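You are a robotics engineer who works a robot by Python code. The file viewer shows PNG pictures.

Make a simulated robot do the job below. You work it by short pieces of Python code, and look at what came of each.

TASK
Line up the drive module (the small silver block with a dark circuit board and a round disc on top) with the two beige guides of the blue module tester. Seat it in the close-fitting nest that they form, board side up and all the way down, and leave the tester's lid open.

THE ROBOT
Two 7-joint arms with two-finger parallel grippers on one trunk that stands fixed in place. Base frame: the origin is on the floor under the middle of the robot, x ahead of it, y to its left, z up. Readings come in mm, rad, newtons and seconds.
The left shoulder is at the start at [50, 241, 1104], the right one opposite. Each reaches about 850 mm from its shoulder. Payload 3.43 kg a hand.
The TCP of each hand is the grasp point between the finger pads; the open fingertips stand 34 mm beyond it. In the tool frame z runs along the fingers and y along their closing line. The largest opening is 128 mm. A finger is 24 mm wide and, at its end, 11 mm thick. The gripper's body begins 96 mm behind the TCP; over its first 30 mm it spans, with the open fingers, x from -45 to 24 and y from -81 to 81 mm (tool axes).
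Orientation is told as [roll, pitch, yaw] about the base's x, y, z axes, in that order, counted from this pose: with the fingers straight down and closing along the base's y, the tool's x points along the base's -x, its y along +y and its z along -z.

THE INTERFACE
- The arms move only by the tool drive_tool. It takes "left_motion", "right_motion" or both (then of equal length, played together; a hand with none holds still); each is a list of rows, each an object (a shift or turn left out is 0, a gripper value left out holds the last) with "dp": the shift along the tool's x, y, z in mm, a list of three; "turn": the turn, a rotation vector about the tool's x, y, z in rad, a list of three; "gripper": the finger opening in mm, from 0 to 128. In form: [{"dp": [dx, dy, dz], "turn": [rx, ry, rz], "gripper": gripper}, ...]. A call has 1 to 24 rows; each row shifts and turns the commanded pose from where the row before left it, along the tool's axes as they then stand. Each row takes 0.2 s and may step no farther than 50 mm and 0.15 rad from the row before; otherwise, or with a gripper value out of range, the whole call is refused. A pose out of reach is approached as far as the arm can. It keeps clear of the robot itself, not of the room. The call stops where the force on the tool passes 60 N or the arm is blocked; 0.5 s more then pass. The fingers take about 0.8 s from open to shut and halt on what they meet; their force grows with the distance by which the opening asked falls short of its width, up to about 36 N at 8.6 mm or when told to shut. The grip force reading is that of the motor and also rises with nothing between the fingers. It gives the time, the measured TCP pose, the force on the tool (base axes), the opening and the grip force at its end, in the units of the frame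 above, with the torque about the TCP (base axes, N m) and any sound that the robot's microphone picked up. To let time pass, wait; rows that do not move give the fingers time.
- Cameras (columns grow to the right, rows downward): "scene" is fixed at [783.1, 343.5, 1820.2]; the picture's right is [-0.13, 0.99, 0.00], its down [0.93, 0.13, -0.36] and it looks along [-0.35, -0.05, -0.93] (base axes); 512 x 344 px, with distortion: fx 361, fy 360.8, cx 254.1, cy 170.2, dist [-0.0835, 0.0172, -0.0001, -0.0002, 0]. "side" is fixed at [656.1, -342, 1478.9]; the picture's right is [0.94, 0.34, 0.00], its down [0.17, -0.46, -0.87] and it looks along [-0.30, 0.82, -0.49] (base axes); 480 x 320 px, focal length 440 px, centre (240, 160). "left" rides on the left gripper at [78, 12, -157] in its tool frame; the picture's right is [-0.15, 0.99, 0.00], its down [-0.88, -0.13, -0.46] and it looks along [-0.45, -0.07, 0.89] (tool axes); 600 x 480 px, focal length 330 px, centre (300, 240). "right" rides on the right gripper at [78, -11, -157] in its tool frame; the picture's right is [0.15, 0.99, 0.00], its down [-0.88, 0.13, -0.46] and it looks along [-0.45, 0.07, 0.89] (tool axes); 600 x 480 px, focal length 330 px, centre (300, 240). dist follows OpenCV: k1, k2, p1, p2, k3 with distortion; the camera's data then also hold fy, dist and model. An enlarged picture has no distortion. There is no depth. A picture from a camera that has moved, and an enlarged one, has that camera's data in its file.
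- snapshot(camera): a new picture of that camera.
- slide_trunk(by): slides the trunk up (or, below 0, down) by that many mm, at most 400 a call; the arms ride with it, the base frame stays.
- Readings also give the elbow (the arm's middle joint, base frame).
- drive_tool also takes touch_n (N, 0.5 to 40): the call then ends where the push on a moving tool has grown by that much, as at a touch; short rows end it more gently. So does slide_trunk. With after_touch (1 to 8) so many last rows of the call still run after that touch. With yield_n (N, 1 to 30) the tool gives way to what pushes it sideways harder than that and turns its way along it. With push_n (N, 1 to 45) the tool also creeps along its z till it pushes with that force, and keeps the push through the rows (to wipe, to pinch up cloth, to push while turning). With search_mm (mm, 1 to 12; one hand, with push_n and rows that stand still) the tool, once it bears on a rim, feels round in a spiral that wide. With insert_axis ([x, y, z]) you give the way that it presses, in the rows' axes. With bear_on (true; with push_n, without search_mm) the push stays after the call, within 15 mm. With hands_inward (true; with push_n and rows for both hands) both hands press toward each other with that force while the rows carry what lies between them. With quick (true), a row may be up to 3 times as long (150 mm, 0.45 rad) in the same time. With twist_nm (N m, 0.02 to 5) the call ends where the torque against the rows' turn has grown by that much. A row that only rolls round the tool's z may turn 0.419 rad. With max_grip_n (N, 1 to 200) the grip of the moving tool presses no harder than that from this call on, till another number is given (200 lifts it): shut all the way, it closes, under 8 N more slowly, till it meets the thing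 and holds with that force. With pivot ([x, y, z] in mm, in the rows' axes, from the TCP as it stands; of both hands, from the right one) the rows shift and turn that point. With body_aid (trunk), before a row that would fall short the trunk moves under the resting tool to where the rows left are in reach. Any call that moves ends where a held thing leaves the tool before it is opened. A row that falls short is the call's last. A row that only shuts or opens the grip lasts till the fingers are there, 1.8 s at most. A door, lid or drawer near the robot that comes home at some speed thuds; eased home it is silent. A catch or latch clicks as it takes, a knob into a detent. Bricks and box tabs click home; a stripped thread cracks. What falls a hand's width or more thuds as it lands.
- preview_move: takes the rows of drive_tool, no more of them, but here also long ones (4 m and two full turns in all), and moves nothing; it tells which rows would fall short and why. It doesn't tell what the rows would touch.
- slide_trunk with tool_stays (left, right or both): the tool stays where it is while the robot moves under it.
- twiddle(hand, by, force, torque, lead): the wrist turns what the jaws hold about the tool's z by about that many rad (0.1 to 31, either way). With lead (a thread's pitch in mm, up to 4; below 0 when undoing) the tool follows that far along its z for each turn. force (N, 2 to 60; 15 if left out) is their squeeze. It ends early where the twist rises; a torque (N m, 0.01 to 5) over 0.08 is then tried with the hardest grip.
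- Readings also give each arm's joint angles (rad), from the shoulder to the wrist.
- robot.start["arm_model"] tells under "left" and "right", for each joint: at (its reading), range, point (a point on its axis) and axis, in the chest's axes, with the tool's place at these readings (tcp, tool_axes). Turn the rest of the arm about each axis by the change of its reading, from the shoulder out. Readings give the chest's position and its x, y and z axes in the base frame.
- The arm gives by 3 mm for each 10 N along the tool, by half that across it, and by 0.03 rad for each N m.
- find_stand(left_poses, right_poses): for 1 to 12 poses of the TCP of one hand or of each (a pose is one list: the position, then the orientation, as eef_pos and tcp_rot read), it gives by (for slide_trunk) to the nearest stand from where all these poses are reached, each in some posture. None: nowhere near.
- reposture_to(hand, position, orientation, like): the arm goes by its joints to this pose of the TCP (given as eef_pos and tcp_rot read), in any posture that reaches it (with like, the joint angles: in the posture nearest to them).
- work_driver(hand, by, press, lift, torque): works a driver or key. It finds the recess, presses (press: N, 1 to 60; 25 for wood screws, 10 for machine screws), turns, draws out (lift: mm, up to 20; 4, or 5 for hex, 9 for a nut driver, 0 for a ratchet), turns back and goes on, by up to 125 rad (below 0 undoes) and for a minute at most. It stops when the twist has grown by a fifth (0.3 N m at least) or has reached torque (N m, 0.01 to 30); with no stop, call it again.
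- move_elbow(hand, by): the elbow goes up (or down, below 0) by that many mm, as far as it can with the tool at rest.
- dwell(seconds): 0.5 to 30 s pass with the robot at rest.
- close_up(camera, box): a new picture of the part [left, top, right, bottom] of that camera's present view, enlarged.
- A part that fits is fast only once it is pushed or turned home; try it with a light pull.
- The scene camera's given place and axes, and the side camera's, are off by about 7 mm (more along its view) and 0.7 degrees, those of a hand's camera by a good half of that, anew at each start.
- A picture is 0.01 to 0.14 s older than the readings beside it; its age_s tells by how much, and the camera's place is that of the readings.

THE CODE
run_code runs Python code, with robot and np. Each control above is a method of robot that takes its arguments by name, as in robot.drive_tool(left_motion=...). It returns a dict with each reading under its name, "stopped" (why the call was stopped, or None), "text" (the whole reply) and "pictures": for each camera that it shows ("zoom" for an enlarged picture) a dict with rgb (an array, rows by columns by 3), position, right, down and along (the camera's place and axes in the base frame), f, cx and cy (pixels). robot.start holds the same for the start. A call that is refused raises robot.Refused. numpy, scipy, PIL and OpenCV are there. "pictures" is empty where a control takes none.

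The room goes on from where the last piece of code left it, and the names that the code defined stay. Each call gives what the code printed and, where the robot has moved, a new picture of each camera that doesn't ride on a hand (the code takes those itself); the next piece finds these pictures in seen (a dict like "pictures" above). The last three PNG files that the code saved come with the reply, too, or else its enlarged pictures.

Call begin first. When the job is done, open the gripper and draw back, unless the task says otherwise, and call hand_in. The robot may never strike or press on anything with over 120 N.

Request:
begin()

```text
The code runs in /workdir/runs/start0.
time: 0.0
left_eef_pos: [309.8, 403.2, 1128.3]
left_tcp_rot: [0.0, -0.002, 0.0]
left_wrist_force: [0.3, -1.0, -0.9]
left_wrist_torque: [0.01, -0.02, -0.02]
left_grip_width: 128.3
left_gripper_force: 0.0
left_joint angles: [0.173, 2.135, 0.302, 1.838, 2.262, -1.831, 0.401]
left_elbow: [39.8, 499.5, 1275.0]
right_eef_pos: [305.2, 14.8, 1212.0]
right_tcp_rot: [0.002, 0.001, 0.001]
right_wrist_force: [-0.6, -0.8, -0.8]
right_wrist_torque: [0.01, 0.02, -0.01]
right_grip_width: 127.9
right_gripper_force: 0.1
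right_joint angles: [2.313, 0.105, -1.302, 1.365, 2.288, -1.976, 1.518]
right_elbow: [275.2, -254.6, 1317.5]
trunk travel left (down, up): [-275.0, 126.0]
chest position: [0.4, -0.1, 1103.9]
chest axes: [[1.0, 0.0, 0.0], [0.0, 1.0, 0.0], [0.0, 0.0, 1.0]]
at 0 s; pictures: scene, side
```

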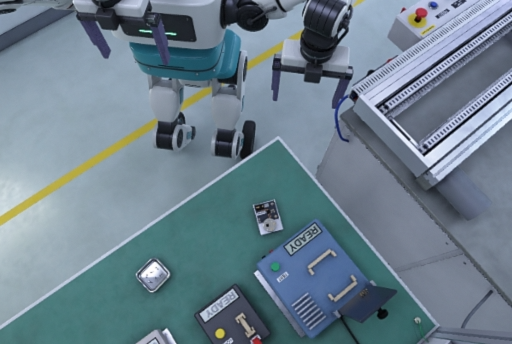

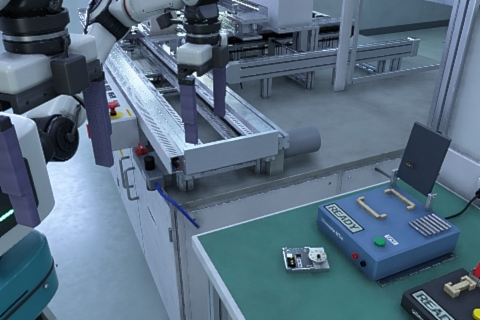

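```python
print(robot.start.keys())
print(robot.start["arm_model"])
from PIL import Image
def save(p,name):
    Image.fromarray(p['rgb']).save(name)
z1=robot.close_up(camera="scene",box=[230,180,410,340])
print(z1['text'])
z2=robot.close_up(camera="side",box=[260,120,480,300])
z3=robot.snapshot(camera="left")
print(z3['text'])
save(z1['pictures']['zoom'],'a.png');save(z2['pictures']['zoom'],'b.png');save(z3['pictures']['left'],'c.png')
for k,v in z1['pictures']['zoom'].items():
    print(k, v if k!='rgb' else v.shape)
for k,v in robot.start['pictures']['scene'].items():
    print(k, v if k!='rgb' else v.shape)
```

```text
dict_keys(['stopped', 'text', 'time', 'left_eef_pos', 'left_tcp_rot', 'left_wrist_force', 'left_wrist_torque', 'left_grip_width', 'left_gripper_force', 'left_joint angles', 'left_elbow', 'right_eef_pos', 'right_tcp_rot', 'right_wrist_force', 'right_wrist_torque', 'right_grip_width', 'right_gripper_force', 'right_joint angles', 'right_elbow', 'trunk travel left (down, up)', 'chest position', 'chest axes', 'pictures', 'arm_model'])
{'left': {'at': [0.17314, 2.13454, 0.30124, 1.83818, 2.26247, -1.83137, 0.40055], 'range': [[-1.15192, 2.96706], [-0.40143, 2.56563], [-2.56563, 2.56563], [0.03491, 2.51327], [-2.86234, 2.86234], [-2.00713, 2.00713], [-3.00197, 3.00197]], 'point': [[50.0, 176.7, 0.0], [50.0, 241.1, 0.0], [41.4, 319.8, 48.9], [39.4, 500.0, 171.4], [127.8, 479.4, 208.5], [309.4, 402.6, 261.1], [309.4, 402.6, 206.1]], 'axis': [[0.0, -1.0, 0.0], [0.9851, 0.0, 0.1722], [0.092, -0.8453, -0.5263], [0.4313, 0.5102, -0.7441], [-0.8899, 0.3762, -0.2579], [-0.3893, -0.9211, -0.0002], [-0.0004, 0.0, 1.0]], 'slides': [False, False, False, False, False, False, False], 'tcp': [309.5, 402.6, 25.1], 'tool_axes': [[-1.0, -0.0007, -0.0004], [-0.0007, 1.0, 0.0],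 [0.0004, 0.0, -1.0]]}, 'right': {'at': [2.31308, 0.10455, -1.30271, 1.36415, 2.28865, -1.97659, 1.51826], 'range': [[-1.15192, 2.96706], [-0.40143, 2.56563], [-2.56563, 2.56563], [0.03491, 2.51327], [-2.86234, 2.86234], [-2.00713, 2.00713], [-3.00197, 3.00197]], 'point': [[50.0, -176.8, 0.0], [50.0, -241.2, 0.0], [118.2, -250.8, 62.5], [275.1, -254.3, 213.7], [294.4, -172.2, 263.7], [304.2, 14.9, 344.4], [304.2, 14.9, 289.4]], 'axis': [[0.0, -1.0, 0.0], [0.676, 0.0, -0.7369], [0.7329, -0.1043, 0.6723], [-0.6722, -0.2635, 0.6919], [0.0476, 0.9172, 0.3956], [0.9987, -0.0518, -0.0001], [-0.0001, 0.001, -1.0]], 'slides': [False, False, False, False, False, False, False], 'tcp': [304.1, 15.1, 108.4], 'tool_axes': [[-1.0, -0.0007, 0.0001], [-0.0007, 1.0, 0.001], [-0.0001, 0.001, -1.0]]}}
2.08 times; it has an f, cx and cy of its own
taken
position [ 783.1  343.5 1820.2]
right [-0.1344  0.9909  0.    ]
down [ 0.9257  0.1256 -0.3569]
along [-0.3536 -0.048  -0.9342]
f 751.7
cx 113.5
cy -20.5
age_s 0.122
rgb (346, 512, 3)
position [ 783.1  343.5 1820.2]
right [-0.1344  0.9909  0.    ]
down [ 0.9257  0.1256 -0.3569]
along [-0.3536 -0.048  -0.9342]
f 361.0
cx 254.1
cy 170.2
fy 360.8
dist [-0.0835  0.0172 -0.0001 -0.0002  0.    ]
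model radial
age_s 0.122
rgb (344, 512, 3)
at 0 s; pictures: a.png, b.png, c.png
```

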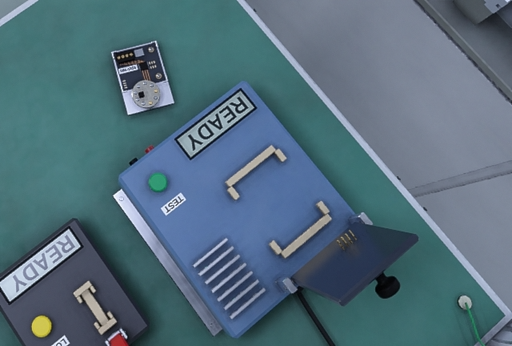

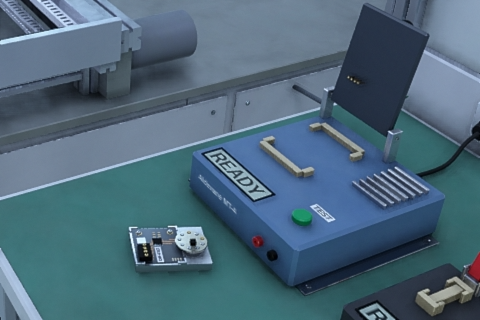

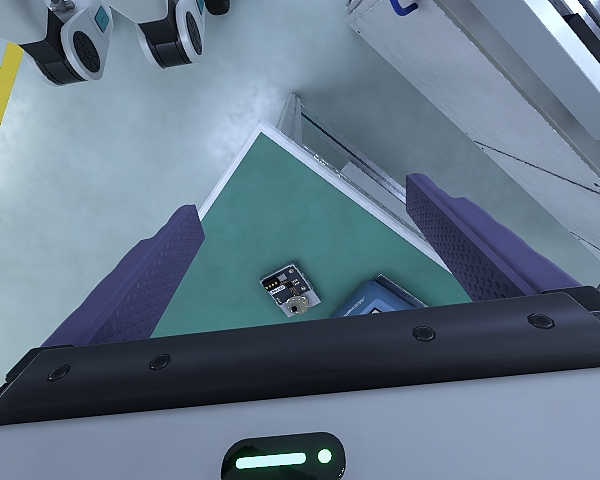

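```python
import cv2
from scipy.spatial.transform import Rotation as Rot
def ray(p,u,v):
    if 'dist' in p and p.get('dist') is not None:
        K=np.array([[p['f'],0,p['cx']],[0,p.get('fy',p['f']),p['cy']],[0,0,1.]])
        x,y=cv2.undistortPoints(np.array([[[u,v]]],float),K,np.array(p['dist'],float))[0,0]
    else:
        x=(u-p['cx'])/p['f'];y=(v-p['cy'])/p['f']
    d=np.array(p['along'])+x*np.array(p['right'])+y*np.array(p['down'])
    return np.array(p['position'],float),d/np.linalg.norm(d)
def onz(p,u,v,z):
    o,d=ray(p,u,v);return o+d*(z-o[2])/d[2]
def tri(obs):
    A=np.zeros((3,3));b=np.zeros(3);rs=[]
    for p,u,v in obs:
        o,d=ray(p,u,v);M=np.eye(3)-np.outer(d,d);A+=M;b+=M@o;rs.append((o,M))
    X=np.linalg.solve(A,b)
    return X,[round(float(np.linalg.norm(M@(X-o))),2) for o,M in rs]
def proj(p,X):
    d=np.array(X,float)-np.array(p['position'])
    z=d@np.array(p['along'])
    return np.array([p['cx']+p['f']*(d@np.array(p['right']))/z,p['cy']+p['f']*(d@np.array(p['down']))/z])
def zoom(cam,box,name=None,up=1):
    p=robot.close_up(camera=cam,box=list(map(int,box)))['pictures']['zoom']
    if name: save(p,name)
    return p
np.set_printoptions(precision=2,suppress=True)
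A1=zoom('scene',[235,190,305,245],'a.png')
A2=zoom('side',[270,230,345,285],'b.png')
A3=zoom('left',[245,245,335,325],'c.png')
print(A1['rgb'].shape,A2['rgb'].shape,A3['rgb'].shape)
```

```text
(346, 512, 3) (320, 480, 3) (480, 600, 3)
at 0 s; pictures: a.png, b.png, c.png
```

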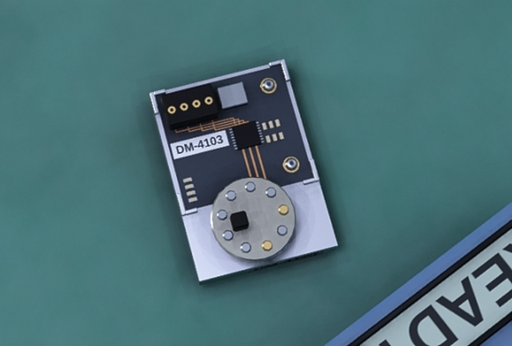

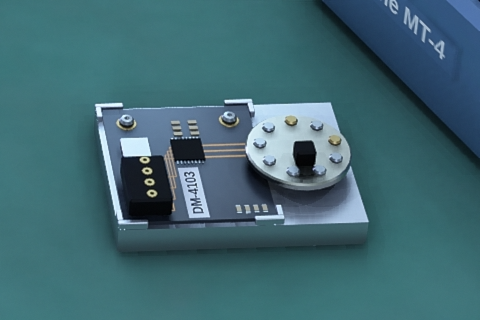

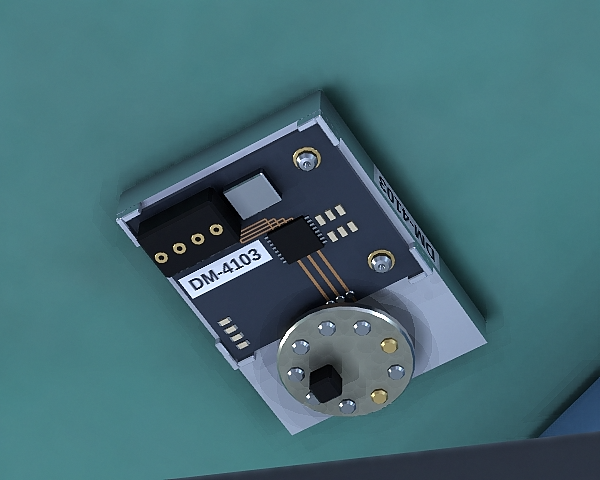

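```python
B1=zoom('scene',[295,240,380,310],'a.png')
B2=zoom('side',[345,170,430,235],'b.png')
print(B1['rgb'].shape,B2['rgb'].shape)
```

```text
(346, 512, 3) (320, 480, 3)
at 0 s; pictures: a.png, b.png
```

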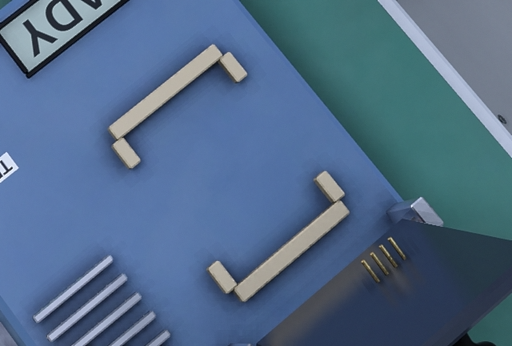

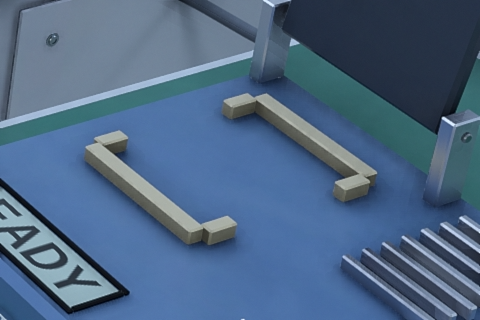

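```python
pts={'s1':[(268,85),(126,121),(307,160)],'s2':[(291,164),(228,118),(381,262)],'c1':[(338,245),(331,103),(487,343)],'c2':[(199,281),(368,222),(292,435)],
'c3':[(284,60),(96,104),(319,116)],'c4':[(150,93),(118,223),(117,219)],'p1':[(172,110),(152,193),(161,258)],'p4':[(209,100),(144,160),(216,230)],'knob':[(238,220),(305,148),(323,386)]}
for k,v in pts.items():
    print(k,tri([(p,*uv) for p,uv in zip((A1,A2,A3),v)]), tri([(p,*uv) for p,uv in zip((A1,A2),v)]))
n={'a1':[(108,129),(190,236)],'a2':[(214,44),(85,148)],'b1':[(243,297),(377,174)],'b2':[(349,209),(267,94)]}
for k,v in n.items():
    print(k,tri([(p,*uv) for p,uv in zip((B1,B2),v)]))
print(tri([(z1['pictures']['zoom'],340,240),(z2['pictures']['zoom'],359,82)]))
```

```text
s1 (array([505.76, 359.35, 855.48]), [4.59, 3.75, 3.4]) (array([508.72, 356.42, 862.22]), [2.54, 2.54])
s2 (array([540.05, 373.61, 855.47]), [4.57, 3.79, 3.41]) (array([542.73, 370.51, 862.39]), [2.48, 2.48])
c1 (array([572.74, 398.04, 852.66]), [4.28, 3.7, 3.44]) (array([575.17, 394.63, 859.79]), [2.02, 2.02])
c2 (array([596.52, 340.44, 852.97]), [4.25, 3.71, 3.48]) (array([598.73, 337.42, 860.21]), [1.95, 1.95])
c3 (array([493.19, 364.72, 855.4 ]), [4.51, 3.72, 3.34]) (array([496.16, 362.09, 861.74]), [2.65, 2.65])
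c4 (array([516.53, 307.71, 855.51]), [4.33, 3.63, 3.31]) (array([519.28, 305.44, 861.86]), [2.47, 2.47])
p1 (array([525.19, 318.45, 862.86]), [3.99, 3.48, 3.21]) (array([527.78, 316.25, 868.95]), [2.2, 2.2])
p4 (array([518.51, 333.97, 862.76]), [4.01, 3.39, 3.08]) (array([521.06, 331.63, 868.73]), [2.23, 2.23])
knob (array([570.48, 353.79, 866.64]), [4.55, 4.24, 3.96]) (array([573.24, 350.61, 874.45]), [2.15, 2.15])
a1 (array([672.38, 460.66, 916.65]), [2.11, 2.11])
a2 (array([621.78, 511.93, 916.93]), [2.3, 2.3])
b1 (array([745.36, 533.01, 919.33]), [1.01, 1.01])
b2 (array([695.99, 583.73, 919.31]), [1.53, 1.53])
(array([724.44, 573.92, 992.1 ]), [1.29, 1.29])
at 0 s; pictures: none, as the robot has not moved
```

```python
C1=zoom('scene',[320,265,410,335],'a.png')
C2=zoom('side',[370,115,470,215],'b.png')
```

```text
at 0 s; pictures: a.png, b.png
```

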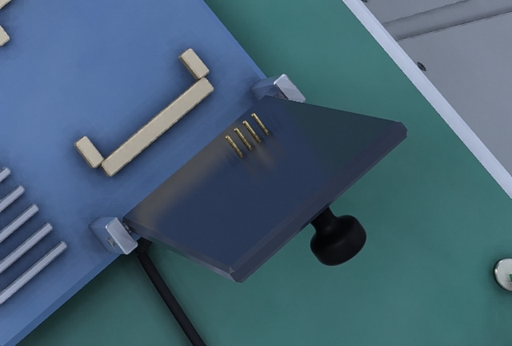

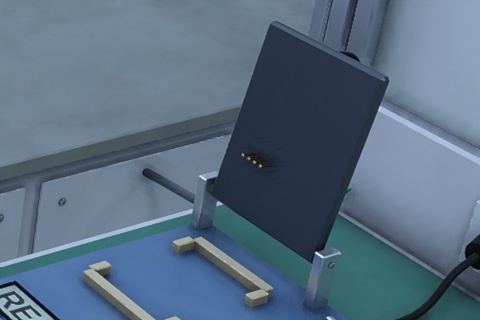

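```python
n={'lidTL':[(402,123),(272,22)],'lidTR':[(231,270),(384,80)],'lidBL':[(268,96),(212,195)],'lidBR':[(122,217),(312,263)],'pin1':[(253,114),(243,154)],'pin4':[(226,137),(261,166)],'postL':[(289,88),(209,176)],'postR':[(122,236),(327,253)]}
cN=np.array([683.9,522.3,0]);ex=np.array([np.cos(np.radians(44.5)),np.sin(np.radians(44.5)),0]);ey=np.array([-ex[1],ex[0],0])
for k,v in n.items():
    X,e=tri([(p,*uv) for p,uv in zip((C1,C2),v)])
    print(k,X,e,'nest frame',round((X-cN)@ex,1),round((X-cN)@ey,1))
```

```text
lidTL [ 714.92  621.19 1076.85] [1.95, 1.95] nest frame 91.4 48.8
lidTR [ 782.56  551.05 1077.44] [1.43, 1.43] nest frame 90.5 -48.6
lidBL [698.81 604.67 943.35] [2.24, 2.24] nest frame 68.4 48.3
lidBR [765.91 534.82 944.36] [1.46, 1.46] nest frame 67.3 -48.6
pin1 [712.46 583.38 991.92] [2.23, 2.23] nest frame 63.2 23.6
pin4 [724.57 571.19 991.44] [2.08, 2.08] nest frame 63.3 6.4
postL [694.57 611.53 954.71] [2.35, 2.35] nest frame 70.2 56.2
postR [773.88 533.02 955.15] [2.19, 2.19] nest frame 71.7 -55.4
at 0 s; pictures: none, as the robot has not moved
```

```python
AM=robot.start['arm_model']['left']
R0=np.diag([-1.,1,-1])
def Rof(rpy): return Rot.from_euler('xyz',rpy).as_matrix()@R0
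def rpyof(R): return Rot.from_matrix(R@R0.T).as_euler('xyz')
def Rt(yaw,tilt=0,flip=False):
    # fingers point toward azimuth yaw, leaning by tilt from straight down; flip: camera on the far/upper side
    R=Rot.from_euler('z',yaw,degrees=True).as_matrix()@Rot.from_euler('y',-tilt,degrees=True).as_matrix()@R0
    if flip: R=R@np.diag([-1.,-1,1])
    return R
def fk(q,chest=np.array([0.4,-0.1,1103.9])):
    R=np.eye(3);t=np.zeros(3);pts=[]
    for i in range(7):
        a=np.array(AM['axis'][i]);a=a/np.linalg.norm(a);p=np.array(AM['point'][i])
        pts.append(R@p+t+chest)
        Ri=Rot.from_rotvec(a*(q[i]-AM['at'][i])).as_matrix()
        t=t+R@(p-Ri@p);R=R@Ri
    return R@np.array(AM['tcp'])+t+chest,R@np.array(AM['tool_axes']).T,pts
from scipy.optimize import least_squares
lo,hi=np.array(AM['range']).T
def ik(P,R,q0,chest=np.array([0.4,-0.1,1103.9]),w=1.0):
    def f(q):
        p,r,_=fk(q,chest)
        return np.r_[p-P,300*Rot.from_matrix(r@R.T).as_rotvec(),w*(q-q0)]
    s=least_squares(f,np.clip(q0,lo+.01,hi-.01),bounds=(lo,hi))
    return s.x,np.linalg.norm(s.fun[:6])
q0=np.array(AM['at'])
for tilt in (0,25,30,35,40):
  for flip in (False,True):
    R=Rt(44.5,tilt,flip);P=np.array([684,522,915.])-R[:,2]*25
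    for j7 in ((0.4,) if not flip else (-2.7,2.7)):
        qq=q0.copy();qq[6]=j7
        q,e=ik(P,R,qq,w=0.5)
        print(tilt,flip,q,round(e,1),fk(q)[2][3])
    print('  stand',robot.find_stand(left_poses=[list(P)+list(rpyof(R))])['text'])
```

```text
0 False [-1.15  2.57  0.45  0.58  2.49 -1.29  0.52] 80.7 [ 299.56  402.62 1195.11]
  stand by: None
0 True [-1.15  2.57  0.45  0.58  2.49 -1.29 -2.62] 80.7 [ 299.56  402.62 1195.11]
0 True [-1.15  2.52  0.19  0.47  2.86 -1.31  3.  ] 165.8 [ 290.81  418.23 1189.41]
  stand by: None
25 False [-1.15  2.57  0.56  0.75  2.07 -1.03  0.79] 9.0 [ 300.09  400.98 1196.54]
  stand by: None
25 True [-1.15  2.57  0.56  0.75  2.07 -1.03 -2.35] 9.0 [ 300.09  400.98 1196.54]
25 True [-1.15  2.5   0.2   0.57  2.86 -0.95  3.  ] 146.8 [ 287.68  423.02 1188.09]
  stand by: None
30 False [-1.13  2.57  0.53  0.83  1.98 -0.95  0.91] 0.0 [ 297.84  401.38 1201.75]
  stand by: 0.0
30 True [-1.13  2.57  0.53  0.83  1.98 -0.95 -2.24] 0.0 [ 297.86  401.37 1201.7 ]
30 True [-1.15  2.49  0.2   0.61  2.86 -0.85  3.  ] 148.0 [ 286.26  425.13 1187.47]
  stand by: 0.0
35 False [-1.06  2.57  0.44  0.99  1.87 -0.84  1.07] 0.0 [ 290.17  402.8  1217.26]
  stand by: 0.0
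35 True [-1.06  2.57  0.44  0.99  1.87 -0.84 -2.07] 0.0 [ 290.18  402.8  1217.23]
35 True [-1.15  2.48  0.21  0.66  2.86 -0.73  3.  ] 150.3 [ 284.28  428.02 1186.61]
  stand by: 0.0
40 False [-1.02  2.57  0.38  1.11  1.7  -0.77  1.27] 0.0 [ 285.06  403.61 1226.43]
  stand by: 0.0
40 True [-1.02  2.57  0.38  1.11  1.7  -0.77 -1.87] 0.0 [ 285.07  403.61 1226.41]
40 True [-0.96  2.42  0.07  1.06  2.86 -0.34  3.  ] 151.7 [ 252.9   444.46 1222.71]
  stand by: 0.0
at 0 s; pictures: scene, side
```

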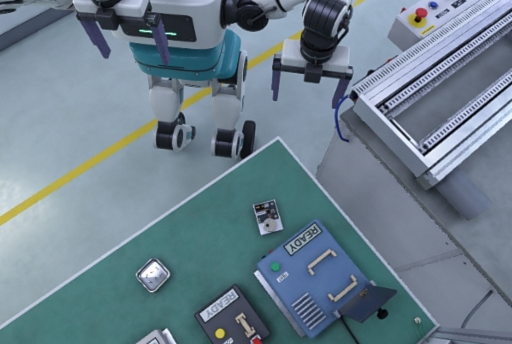

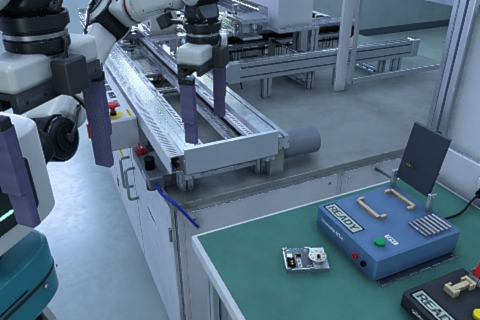

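```python
S={'r':robot.start}
def pose(r=None):
    r=r or S['r'];return np.array(r['left_eef_pos'],float),Rof(r['left_tcp_rot'])
def rows_to(P0,Ra,P1,Rb,smm=25,srad=0.12,n=None):
    rv=Rot.from_matrix(Ra.T@Rb).as_rotvec()
    n=n or int(max(1,np.ceil(np.linalg.norm(P1-P0)/smm),np.ceil(np.linalg.norm(rv)/srad)))
    rows=[];R=Ra.copy()
    for i in range(n):
        rows.append({'dp':[float(x) for x in R.T@((P1-P0)/n)],'turn':[float(x) for x in rv/n]})
        R=R@Rot.from_rotvec(rv/n).as_matrix()
    return rows
def brief(r):
    print('t',r['time'],'stop',r['stopped'],'P',r['left_eef_pos'],'rot',r['left_tcp_rot'],'F',r['left_wrist_force'],'T',r['left_wrist_torque'],'w',r['left_grip_width'],'gf',r['left_gripper_force'],'q',r['left_joint angles'],'chest',r['chest position'][2])
def drive(rows,quiet=False,**kw):
    for i in range(0,len(rows),24):
        r=robot.drive_tool(left_motion=rows[i:i+24],**kw);S['r']=r
        if r['stopped']:
            print('STOPPED',r['text']);break
    if not quiet: brief(r)
    return r
def goto(P,R,smm=25,srad=0.12,quiet=False,**kw):
    P0,Ra=pose()
    r=drive(rows_to(P0,Ra,np.array(P,float),R,smm,srad),quiet=quiet,**kw)
    P1,R1=pose()
    if not quiet: print('  err',P1-P,Rot.from_matrix(R1@R.T).as_rotvec(degrees=True))
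    return r
def snap(name=None,cam='left'):
    r=robot.snapshot(camera=cam);p=r['pictures'][cam]
    if name: save(p,name)
    return p
P0,Ra=pose()
print(robot.preview_move(left_motion=rows_to(P0,Ra,np.array([535,348,960.]),Rt(22.7)))['text'])
r=goto([535,348,960],Rt(22.7))
print(r['text'])
p=snap('a.png')
print({k:v for k,v in p.items() if k!='rgb'})
```

```text
every row is in reach
t 3.0 stop None P [531.3, 345.4, 960.5] rot [0.004, 0.006, 0.391] F [1.1, 1.1, 0.7] T [0.0, -0.03, 0.0] w 128.3 gf 0.0 q [-0.855, 2.471, 0.634, 1.337, 2.218, -1.339, 0.714] chest 1103.9
  err [-3.7 -2.6  0.5] [ 0.08  0.41 -0.3 ]
time: 3.0
left_eef_pos: [531.3, 345.4, 960.5]
left_tcp_rot: [0.004, 0.006, 0.391]
left_wrist_force: [1.1, 1.1, 0.7]
left_wrist_torque: [0.0, -0.03, 0.0]
left_grip_width: 128.3
left_gripper_force: 0.0
left_joint angles: [-0.855, 2.471, 0.634, 1.337, 2.218, -1.339, 0.714]
left_elbow: [247.5, 422.4, 1257.2]
right_eef_pos: [304.9, 14.8, 1212.2]
right_tcp_rot: [0.002, 0.001, 0.001]
right_wrist_force: [-0.9, 0.4, -0.1]
right_wrist_torque: [0.01, 0.01, 0.04]
right_grip_width: 127.9
right_gripper_force: 0.1
right_joint angles: [2.313, 0.105, -1.302, 1.365, 2.288, -1.976, 1.518]
right_elbow: [275.2, -254.6, 1317.5]
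left joints allow a turn about the tool's z of: [3.84, -2.269]
trunk travel left (down, up): [-275.0, 126.0]
chest position: [0.1, -0.1, 1103.9]
chest axes: [[1.0, 0.0, 0.0004], [0.0, 1.0, 0.0], [-0.0004, 0.0, 1.0]]
{'position': array([ 457.2,  328.6, 1117.1]), 'right': array([-0.24,  0.97,  0.  ]), 'down': array([0.87, 0.22, 0.45]), 'along': array([ 0.43,  0.11, -0.89]), 'f': 330.5, 'cx': 300.0, 'cy': 240.0, 'age_s': 0.116}
at 3 s; pictures: scene, side, a.png
```

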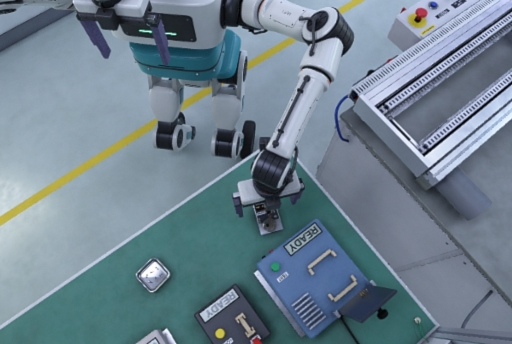

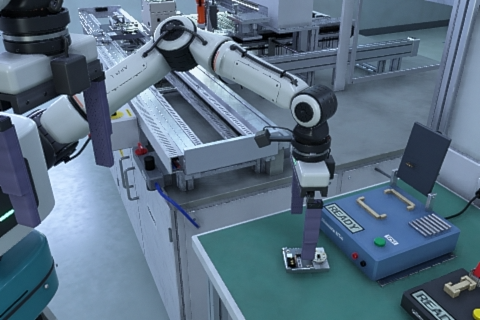

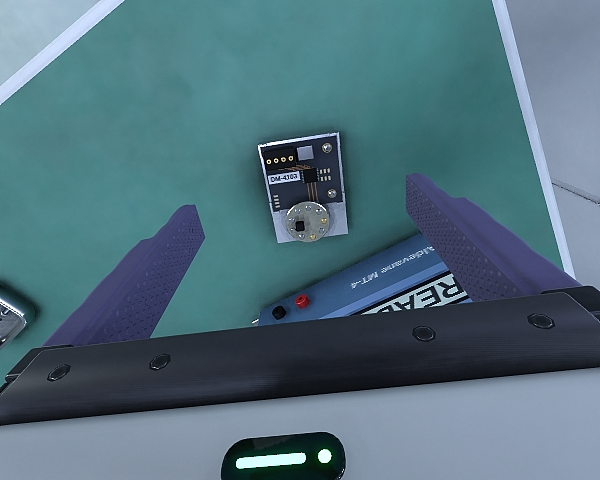

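```python
views=[]
def look(X,half=65,name=None,store=None):
    r=robot.snapshot(camera='left');p=r['pictures']['left']
    u,v=proj(p,X);d=np.linalg.norm(np.array(X)-p['position']);h=max(40,half*p['f']/d*1.1)
    w=h*1.25
    u=np.clip(u,w,600-w);v=np.clip(v,h,480-h)
    z=zoom('left',[u-w,v-h,u+w,v+h],name)
    z['P'],z['R']=pose();z['full']=p
    if store is not None: store.append(z)
    return z
M0=np.array([543,354,855.])
z=look(M0,55,None,views)
print(z['f'],z['right'].tolist() if hasattr(z['right'],'tolist') else z['right'])
print(z['R'].T@(z['position']-z['P']), (z['R'].T@np.array([z['right'],z['down'],z['along']]).T).T.round(4).tolist())
for yaw,P in [(-22,[535,362,975]),(-67,[535,362,960]),(-112,[545,362,975]),(-157.3,[550,356,960])]:
    goto(P,Rt(yaw))
    z=look(M0,55,None,views)
    print(z['R'].T@(z['position']-z['P']), (z['R'].T@np.array([z['right'],z['down'],z['along']]).T).T.round(4).tolist())
def sheet(vs,name,cols=2):
    ims=[v['rgb'] for v in vs]
    while len(ims)%cols: ims.append(np.zeros_like(ims[0]))
    Image.fromarray(np.vstack([np.hstack(ims[i:i+cols]) for i in range(0,len(ims),cols)])).save(name)
sheet(views[:4],'a.png');save(views[4],'b.png');save(views[4]['full'],'c.png')
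```

```text
1095.7 [-0.2437, 0.9698, 0.0041]
[  75.85   13.33 -156.1 ] [[-0.1443, 0.9895, -0.001], [-0.881, -0.129, -0.4551], [-0.4505, -0.0648, 0.8905]]
t 4.8 stop None P [538.4, 362.7, 974.0] rot [0.0, -0.002, -0.376] F [0.3, 0.0, -0.1] T [0.03, 0.02, 0.03] w 128.3 gf 0.0 q [-0.895, 2.416, 0.749, 1.278, 2.138, -1.424, -0.075] chest 1103.8
  err [ 3.4  0.7 -1. ] [-0.04 -0.11  0.46]
[  79.61   12.63 -157.76] [[-0.1475, 0.9891, -0.0001], [-0.8796, -0.1313, -0.4571], [-0.4522, -0.0673, 0.8893]]
t 6.6 stop None P [535.1, 363.5, 959.7] rot [-0.001, -0.004, -1.169] F [0.2, -0.1, -0.5] T [0.02, 0.01, 0.0] w 128.3 gf 0.1 q [-0.955, 2.368, 0.834, 1.307, 2.061, -1.438, -0.831] chest 1103.8
  err [ 0.1  1.5 -0.3] [-0.23 -0.04  0.02]
[  77.35   10.92 -157.62] [[-0.1491, 0.9889, 0.0004], [-0.8805, -0.1326, -0.455], [-0.4499, -0.0683, 0.8905]]
t 8.5 stop None P [544.4, 362.1, 974.8] rot [-0.005, 0.001, -1.963] F [0.0, 0.5, -0.1] T [0.0, 0.05, -0.02] w 128.3 gf 0.0 q [-0.997, 2.388, 0.927, 1.236, 2.026, -1.51, -1.632] chest 1103.8
  err [-0.6  0.1 -0.2] [ 0.16  0.24 -0.47]
[  77.26   11.9  -157.58] [[-0.1438, 0.9896, -0.0011], [-0.8825, -0.1288, -0.4523], [-0.4478, -0.064, 0.8919]]
t 10.2 stop None P [549.6, 354.4, 961.1] rot [-0.001, 0.009, -2.74] F [-0.8, -0.6, 0.3] T [-0.02, 0.0, -0.01] w 128.3 gf 0.1 q [-1.059, 2.382, 0.993, 1.241, 1.974, -1.497, -2.381] chest 1103.9
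  err [-0.4 -1.6  1.1] [ 0.25 -0.45  0.31]
[  76.82   11.33 -157.03] [[-0.1467, 0.9891, -0.0012], [-0.8801, -0.1312, -0.4563], [-0.4515, -0.0659, 0.8898]]
at 10 s; pictures: scene, side, a.png, b.png, c.png
```

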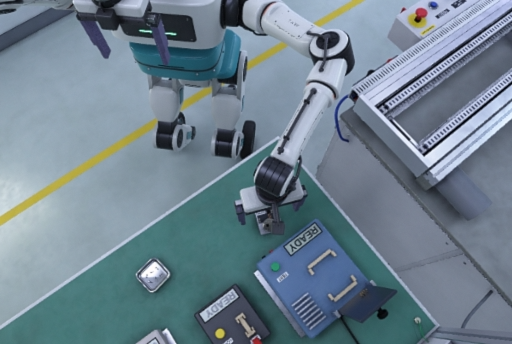

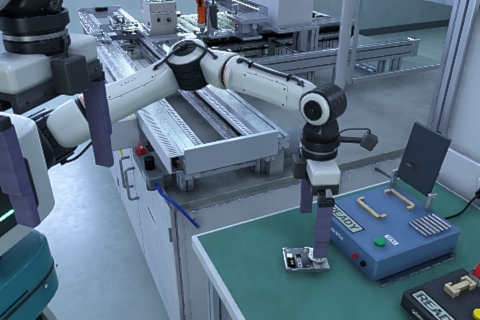

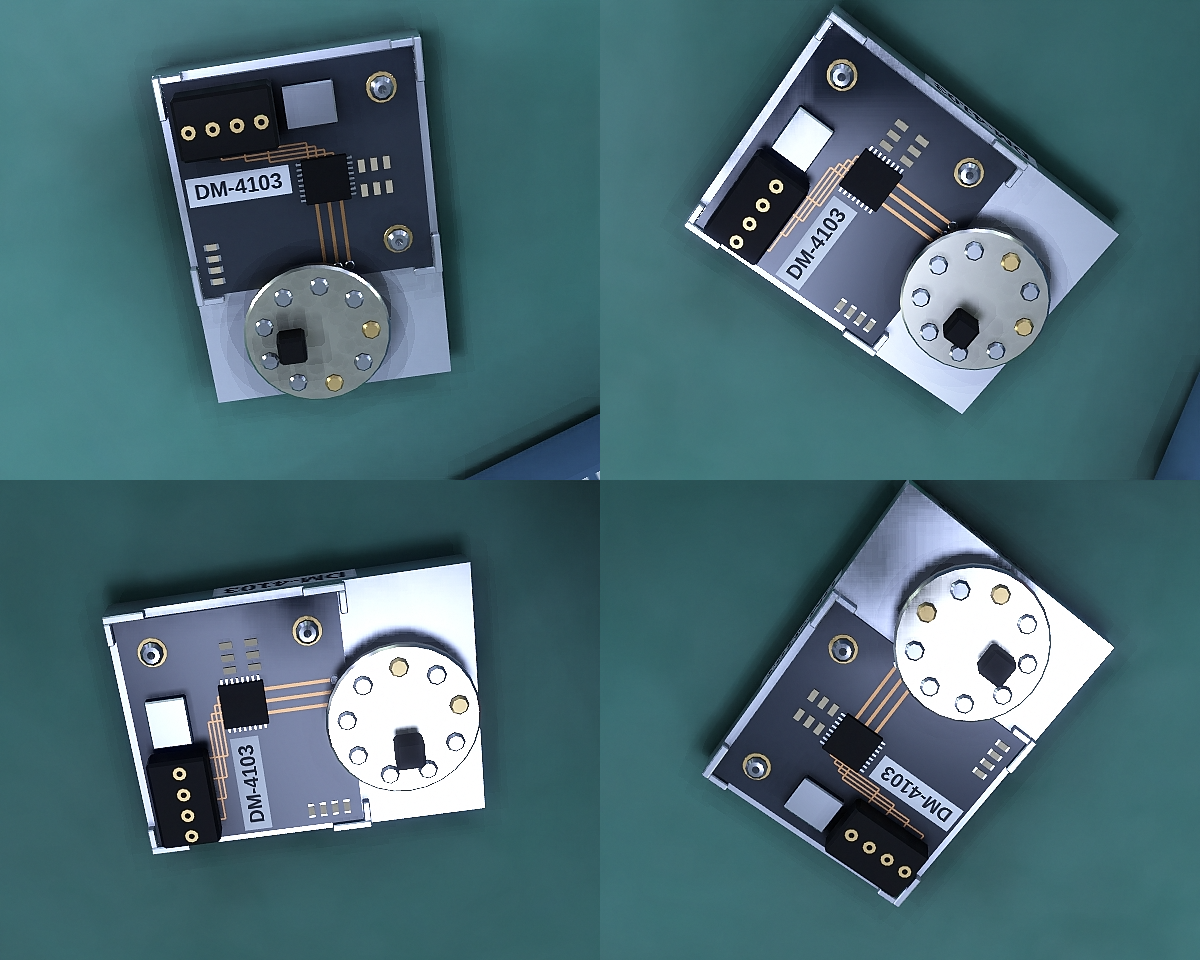

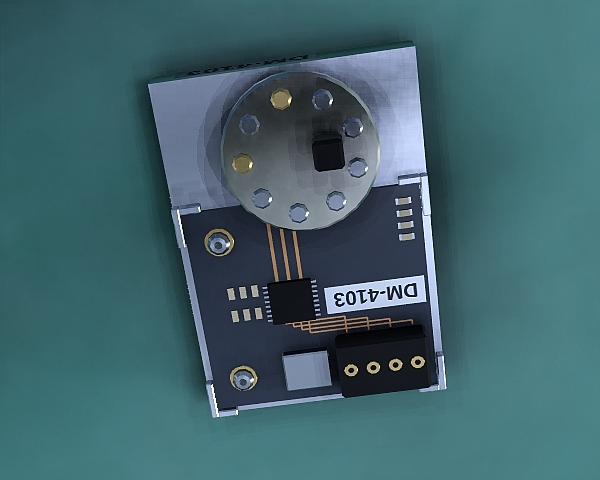

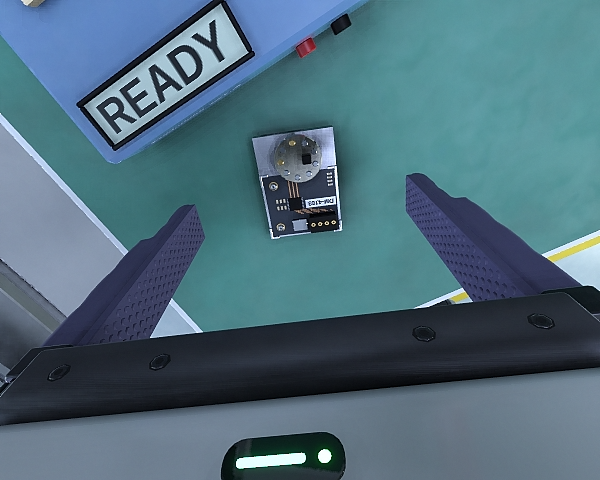

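```python
r=robot.snapshot(camera='left');print(r.keys()); p=r['pictures']['left'];print(p['position'],views[-1]['position'],views[-1]['full']['position'])
for i in range(3):
    r=robot.dwell(seconds=0.5);S['r']=r;brief(r)
    p=snap();P,R=pose()
    print(p['position'],R.T@(p['position']-P), (R.T@np.array([p['right'],p['down'],p['along']]).T).T.round(4).tolist())
p=robot.start['pictures'];print(p.keys())
P,R=pose(robot.start);p=z3['pictures']['left'];print(R.T@(p['position']-P), (R.T@np.array([p['right'],p['down'],p['along']]).T).T.round(4).tolist())
```

```text
dict_keys(['stopped', 'text', 'taken', 'pictures'])
[ 623.5  373.3 1118.8] [ 623.5  373.3 1118.8] [ 623.5  373.3 1118.8]
t 10.7 stop None P [549.5, 354.5, 961.0] rot [-0.001, 0.009, -2.738] F [-0.7, 0.4, -0.2] T [-0.02, -0.04, -0.02] w 128.3 gf 0.0 q [-1.059, 2.381, 0.993, 1.241, 1.974, -1.497, -2.377] chest 1103.8
[ 623.4  373.7 1118.7] [  76.92   11.21 -157.03] [[-0.1458, 0.9893, -0.0014], [-0.8802, -0.1304, -0.4564], [-0.4517, -0.0654, 0.8897]]
t 11.2 stop None P [549.5, 354.6, 961.1] rot [-0.001, 0.009, -2.735] F [-0.3, 0.1, -0.1] T [-0.01, 0.02, 0.03] w 128.3 gf 0.0 q [-1.059, 2.381, 0.993, 1.241, 1.974, -1.497, -2.377] chest 1103.8
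[ 624.7  374.  1119. ] [  78.16   11.76 -157.21] [[-0.1483, 0.989, 0.0012], [-0.8793, -0.1314, -0.458], [-0.4528, -0.0689, 0.8889]]
t 11.7 stop None P [549.5, 354.6, 961.1] rot [-0.001, 0.009, -2.735] F [0.6, 0.7, -0.1] T [0.01, 0.02, 0.0] w 128.3 gf 0.1 q [-1.059, 2.381, 0.993, 1.241, 1.974, -1.497, -2.377] chest 1103.8
[ 624.7  374.  1119. ] [  78.16   11.76 -157.21] [[-0.1483, 0.989, 0.0012], [-0.8793, -0.1314, -0.458], [-0.4527, -0.069, 0.8889]]
dict_keys(['scene', 'right', 'left', 'side'])
[  77.69   10.3  -156.66] [[-0.1442, 0.9895, 0.001], [-0.8813, -0.1279, -0.4546], [-0.4498, -0.0665, 0.8907]]
at 12 s; pictures: scene, side
```

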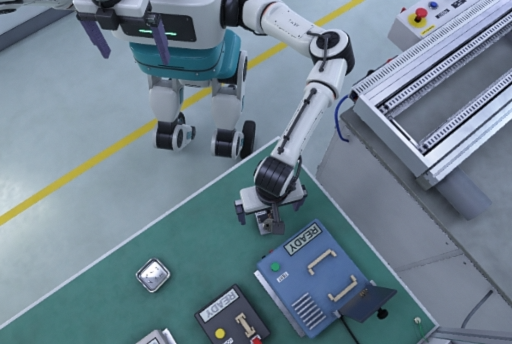

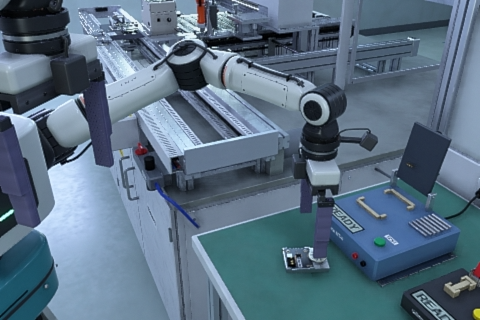

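```python
names=['p1','p2','p3','p4','s1','s2','c1','c2','g1','g2']
obs=[[(188,132),(212,129),(237,125),(261,121),(382,89),(399,241),(451,371),(218,403),(371,329),(334,382)],
[(136,242),(149,223),(163,205),(176,186),(242,76),(369,174),(519,233),(362,414),(411,262),(423,327)],
[(191,356),(187,336),(183,315),(179,293),(150,174),(307,152),(470,82),(485,327),(399,187),(460,225)],
[(304,391),(287,379),(269,367),(251,355),(156,289),(243,171),None,(513,168),(326,132),(400,114)],
[(417,362),(395,365),(373,367),(351,370),(244,381),(218,244),(148,84),(415,46),(242,163),(281,99)]]
def camR(p):
    M=np.array([p['right'],p['down'],p['along']],float).T
    U,_,Vt=np.linalg.svd(M);return U@Vt
tE=np.array([77.8,11.7,-157.2])
RE=camR({'right':[-0.1468,0.9892,0],'down':[-0.8803,-0.1307,-0.456],'along':[-0.4511,-0.067,0.8899]})
def pj(v,C,Rc,X):
    d=(np.atleast_2d(X)-C)@Rc
    return np.c_[v['cx']+v['f']*d[:,0]/d[:,2],v['cy']+v['f']*d[:,1]/d[:,2]]
def rv(x): return Rot.from_rotvec(x).as_matrix()
def BA(vs,ob,X0,he0=np.zeros(6),hs=(3,0.006),spx=0.7):
    n=len(vs);m=len(X0)
    def cams(x):
        he=x[:6];out=[]
        for i,v in enumerate(vs):
            d=x[6+6*i:12+6*i];P=v['P']+d[:3];R=rv(d[3:])@v['R']
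            out.append((P,R,P+R@(tE+he[:3]),R@RE@rv(he[3:])))
        return out
    def f(x):
        X=x[6+6*n:].reshape(m,3);res=[(x[:3]-he0[:3])/hs[0],(x[3:6]-he0[3:])/hs[1]]
        for i,(v,(P,R,C,Rc)) in enumerate(zip(vs,cams(x))):
            d=x[6+6*i:12+6*i];res+= [d[:3]/0.7,d[3:]/0.003]
            res+=[(P+R@tE-v['position'])/0.8,Rot.from_matrix(R@RE@camR(v).T).as_rotvec()/0.003]
            uv=pj(v,C,Rc,X)
            for j,o in enumerate(ob[i]):
                if o is not None: res.append((uv[j]-np.array(o))/spx)
        return np.concatenate(res)
    s=least_squares(f,np.r_[he0,np.zeros(6*n),np.array(X0).ravel()],x_scale='jac')
    cov=np.linalg.inv(s.jac.T@s.jac)
    print('chi2',2*s.cost,'dof',len(s.fun)-len(s.x),'he',s.x[:3],np.degrees(s.x[3:6]),'sd',np.sqrt(np.diag(cov))[:3],np.degrees(np.sqrt(np.diag(cov))[3:6]),'pt sd',np.sqrt(np.diag(cov))[-3:])
    for i in range(n): print('  view',i,s.x[6+6*i:9+6*i],np.degrees(s.x[9+6*i:12+6*i]))
    return s.x[:6],s.x[6+6*n:].reshape(m,3),cams(s.x)
X0=[tri([(views[i],*obs[i][j]) for i in range(5) if obs[i][j]])[0] for j in range(10)]
he,XM,cm=BA(views,obs,X0)
for n_,x,x0 in zip(names,XM,X0): print(n_,x,x0)
print(np.linalg.norm(XM[6]-XM[7]),np.degrees(np.arctan2(*(XM[6]-XM[7])[[1,0]]))-90,np.degrees(np.arctan2(*(XM[5]-XM[4])[[1,0]])))
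```

```text
chi2 54.9860768003505 dof 98 he [-2.62 -1.22  0.14] [-0.4  -0.01  0.05] sd [2.14 1.01 2.99] [0.21 0.23 0.32] pt sd [0.96 0.54 7.19]
  view 0 [ 0.51  1.52 -0.97] [-0.01  0.08  0.05]
  view 1 [-0.74  0.51  0.21] [-0.04 -0.06 -0.1 ]
  view 2 [-0.79 -0.57 -0.31] [ 0.02  0.03 -0.15]
  view 3 [ 0.2  -0.81  0.8 ] [ 0.01 -0.06  0.19]
  view 4 [0.13 0.29 0.22] [ 0.03 -0.06  0.05]
p1 [522.81 320.5  873.19] [522.39 319.6  860.07]
p2 [520.74 325.55 873.22] [520.2  324.88 860.09]
p3 [518.69 330.67 873.15] [518.04 330.24 860.  ]
p4 [516.54 335.69 872.98] [515.77 335.5  859.82]
s1 [504.23 360.5  867.29] [502.75 361.49 853.61]
s2 [537.76 374.36 867.16] [537.94 376.13 853.72]
c1 [569.3  398.01 863.63] [570.39 400.93 851.16]
c2 [592.46 341.89 864.09] [595.36 342.18 850.63]
g1 [559.46 373.23 872.51] [560.7  374.97 859.53]
g2 [575.53 368.16 872.61] [577.56 369.67 859.69]
60.71336148907007 22.42459593482215 22.461917829865623
at 12 s; pictures: none, as the robot has not moved
```

```python
A3['P'],A3['R']=pose(robot.start)
views.append(A3);obs.append([(161,258),(180,248),(198,239),(216,230),(307,161),(381,263),(487,343),(292,435),(390,345),(379,396)])
he,XM,cm=BA(views,obs,XM)
for n_,x in zip(names,XM): print(n_,x)
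P0,Ra=pose()
rows=rows_to(P0,Ra,np.array([542,354,915.]),Rt(-157.6),smm=10)
rows[0]['gripper']=95
drive(rows)
S['r']=robot.dwell(seconds=0.5);brief(S['r'])
z=look(M0,55,'a.png',views);save(z['full'],'b.png')
```

```text
chi2 71.82257208135286 dof 124 he [-1.25 -1.49  0.14] [-0.36  0.09 -0.  ] sd [0.81 0.8  2.99] [0.15 0.15 0.24] pt sd [0.39 0.38 3.24]
  view 0 [ 0.53  1.41 -1.07] [-0.04  0.08  0.08]
  view 1 [-0.69  0.54  0.33] [-0.05 -0.06 -0.07]
  view 2 [-0.85 -0.55 -0.35] [ 0.02  0.06 -0.12]
  view 3 [ 0.21 -0.82  0.96] [-0.   -0.05  0.21]
  view 4 [0.14 0.25 0.18] [ 0.02 -0.07  0.07]
  view 5 [-0.01 -0.45 -0.36] [ 0.09  0.03 -0.02]
p1 [522.59 319.86 868.91]
p2 [520.46 325.   868.82]
p3 [518.36 330.19 868.78]
p4 [516.19 335.3  868.75]
s1 [503.54 360.48 862.46]
s2 [537.66 374.64 862.34]
c1 [569.73 398.8  859.18]
c2 [593.41 341.73 859.38]
g1 [559.76 373.59 868.05]
g2 [576.13 368.43 868.15]
t 13.1 stop None P [542.6, 354.3, 915.9] rot [0.0, -0.003, -2.757] F [-0.1, 0.1, 0.6] T [-0.02, -0.01, -0.02] w 95.1 gf 0.0 q [-1.096, 2.358, 0.925, 1.311, 1.974, -1.388, -2.374] chest 1104.0
t 13.6 stop None P [542.2, 356.0, 916.6] rot [0.0, -0.003, -2.757] F [0.3, 0.2, -0.3] T [-0.02, -0.01, -0.01] w 95.1 gf 0.0 q [-1.094, 2.358, 0.925, 1.311, 1.974, -1.388, -2.375] chest 1104.0
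at 14 s; pictures: scene, side, a.png, b.png
```

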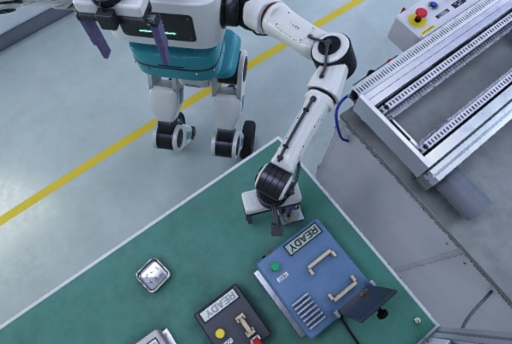

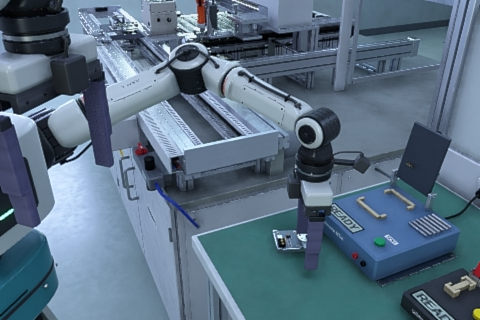

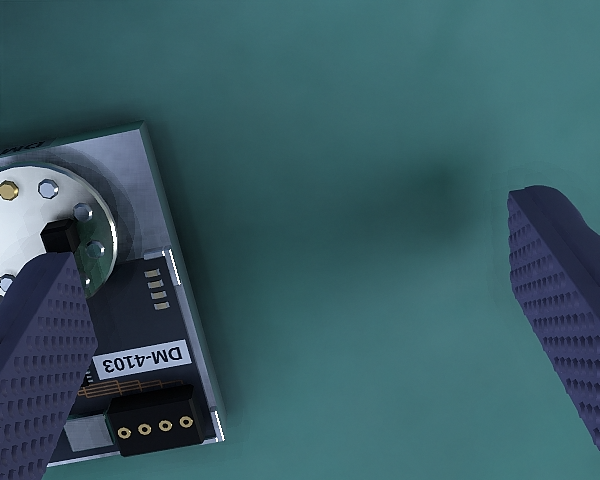

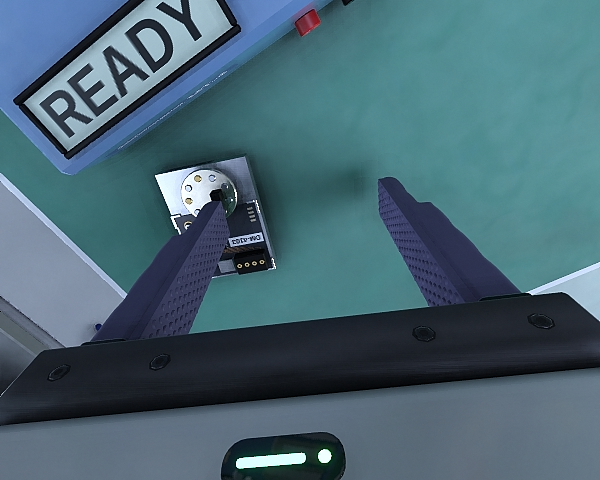

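```python
views.pop()
print(r['text'] if False else S['r']['text'])
P0,Ra=pose()
goto(P0+[0,0,50],Ra,smm=10)
S['r']=robot.dwell(seconds=1.0);brief(S['r'])
M1=np.array([521,405,859.])
v1=look(M1,60,'a.png');save(v1['full'],'b.png')
zoom('side',[255,205,345,280],'c.png');
```

```text
time: 13.6
left_eef_pos: [542.2, 356.0, 916.6]
left_tcp_rot: [0.0, -0.003, -2.757]
left_wrist_force: [0.3, 0.2, -0.3]
left_mean force: [-0.12, -0.01, 0.25]
left_wrist_torque: [-0.02, -0.01, -0.01]
left_grip_width: 95.1
left_gripper_force: 0.0
left_joint angles: [-1.094, 2.358, 0.925, 1.311, 1.974, -1.388, -2.375]
left_elbow: [262.1, 450.1, 1199.8]
right_eef_pos: [305.2, 14.8, 1212.0]
right_tcp_rot: [0.002, 0.001, 0.001]
right_wrist_force: [-0.9, 0.7, 0.0]
right_mean force: [-0.26, -0.35, 0.14]
right_wrist_torque: [0.0, 0.01, 0.0]
right_grip_width: 127.9
right_gripper_force: 0.0
right_joint angles: [2.311, 0.106, -1.304, 1.368, 2.288, -1.974, 1.52]
right_elbow: [274.9, -255.2, 1317.8]
trunk travel left (down, up): [-275.0, 126.0]
chest position: [-0.1, 0.4, 1104.0]
chest axes: [[1.0, 0.0, 0.0], [0.0, 1.0, 0.0], [0.0, 0.0, 1.0]]
t 15.0 stop None P [543.5, 355.2, 965.3] rot [0.002, -0.001, -2.755] F [-0.5, -0.4, 0.5] T [0.01, -0.03, -0.01] w 95.1 gf 0.1 q [-1.021, 2.379, 0.948, 1.26, 2.009, -1.491, -2.4] chest 1104.0
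  err [ 1.3 -0.8 -1.3] [-0.06 -0.15  0.11]
t 16.0 stop None P [543.5, 355.0, 964.9] rot [0.0, -0.003, -2.757] F [0.5, -0.6, 0.0] T [0.02, 0.0, -0.02] w 95.1 gf 0.1 q [-1.021, 2.379, 0.946, 1.26, 2.009, -1.491, -2.4] chest 1104.0
at 16 s; pictures: scene, side, a.png, b.png, c.png
```

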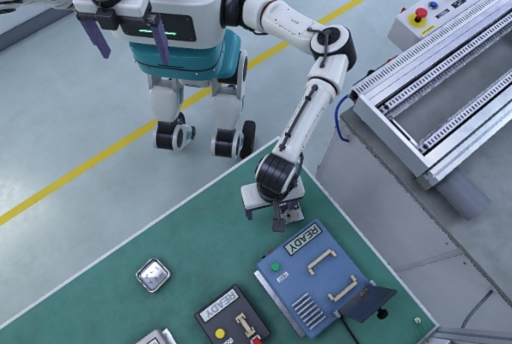

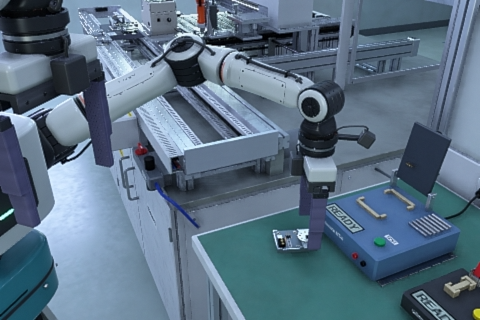

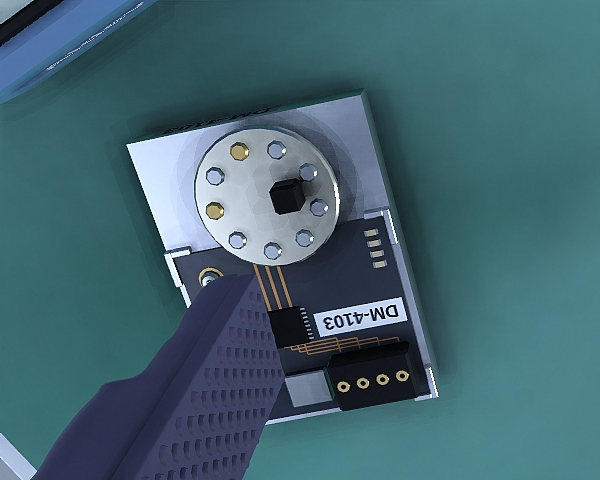

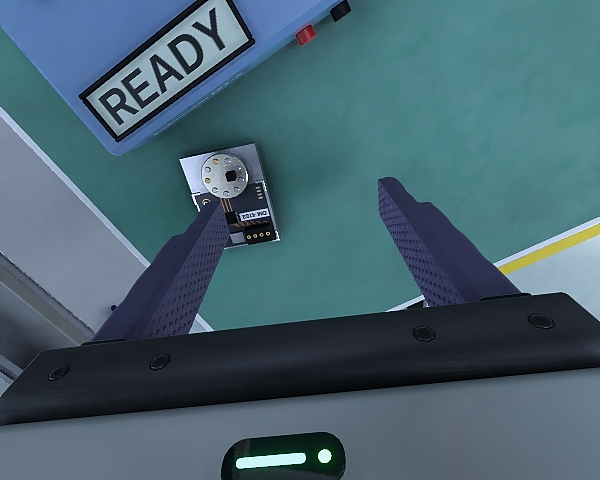

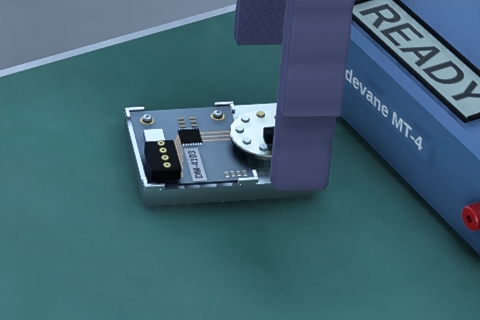

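```python
def vcam(v,C,Rc):
    d=dict(v);d['position']=C;d['right'],d['down'],d['along']=Rc.T;return d
VC=[vcam(v,c[2],c[3]) for v,c in zip(views,cm)]
ex_={'k3':[(0,419,37),(2,104,138),(4,215,416),(3,103,295),(1,232,13)],'k4':[(0,153,77),(2,153,373),(4,445,388),(3,298,426),(1,85,226)],
'b1':[(2,467,74),(4,150,77),(5,487,319)],'b2':[(4,414,40),(3,506,160)],'b3':[(0,418,29),(2,107,125),(5,321,90)],'b4':[(0,156,68),(5,121,195)]}
a=np.radians(22.5);U=np.array([np.cos(a),np.sin(a),0]);V=np.array([-U[1],U[0],0]);O=(XM[6]+XM[7])/2
for k,o in ex_.items():
    X,e=tri([(VC[i],u,v) for i,u,v in o]);print(k,X,e,'uvz',np.array([(X-O)@U,(X-O)@V,X[2]-O[2]]))
for n_,X in zip(names,XM): print(n_,np.array([(X-O)@U,(X-O)@V,X[2]-O[2]]))
```

```text
k3 [491.05 365.56 861.16] [0.18, 0.28, 0.31, 0.23, 0.16] uvz [-85.43  30.29   1.89]
k4 [514.37 309.14 861.5 ] [0.37, 0.06, 0.04, 0.11, 0.3] uvz [-85.48 -30.75   2.23]
b1 [569.88 399.22 849.58] [0.73, 0.35, 0.44] uvz [ 0.28 31.23 -9.69]
b2 [593.19 340.68 847.56] [0.2, 0.2] uvz [ -0.59 -31.78 -11.72]
b3 [490.42 366.16 850.61] [0.33, 0.17, 0.26] uvz [-85.78  31.09  -8.66]
b4 [514.25 308.92 850.31] [0.15, 0.15] uvz [-85.67 -30.92  -8.97]
p1 [-73.79 -24.     9.63]
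p2 [-73.79 -18.43   9.54]
p3 [-73.73 -12.84   9.51]
p4 [-73.79  -7.28   9.47]
s1 [-75.83  20.82   3.18]
s2 [-38.9   20.85   3.06]
c1 [-0.02 30.89 -0.1 ]
c2 [  0.02 -30.89   0.1 ]
g1 [-18.88  11.42   8.78]
g2 [-5.73  0.39  8.87]
at 16 s; pictures: none, as the robot has not moved
```

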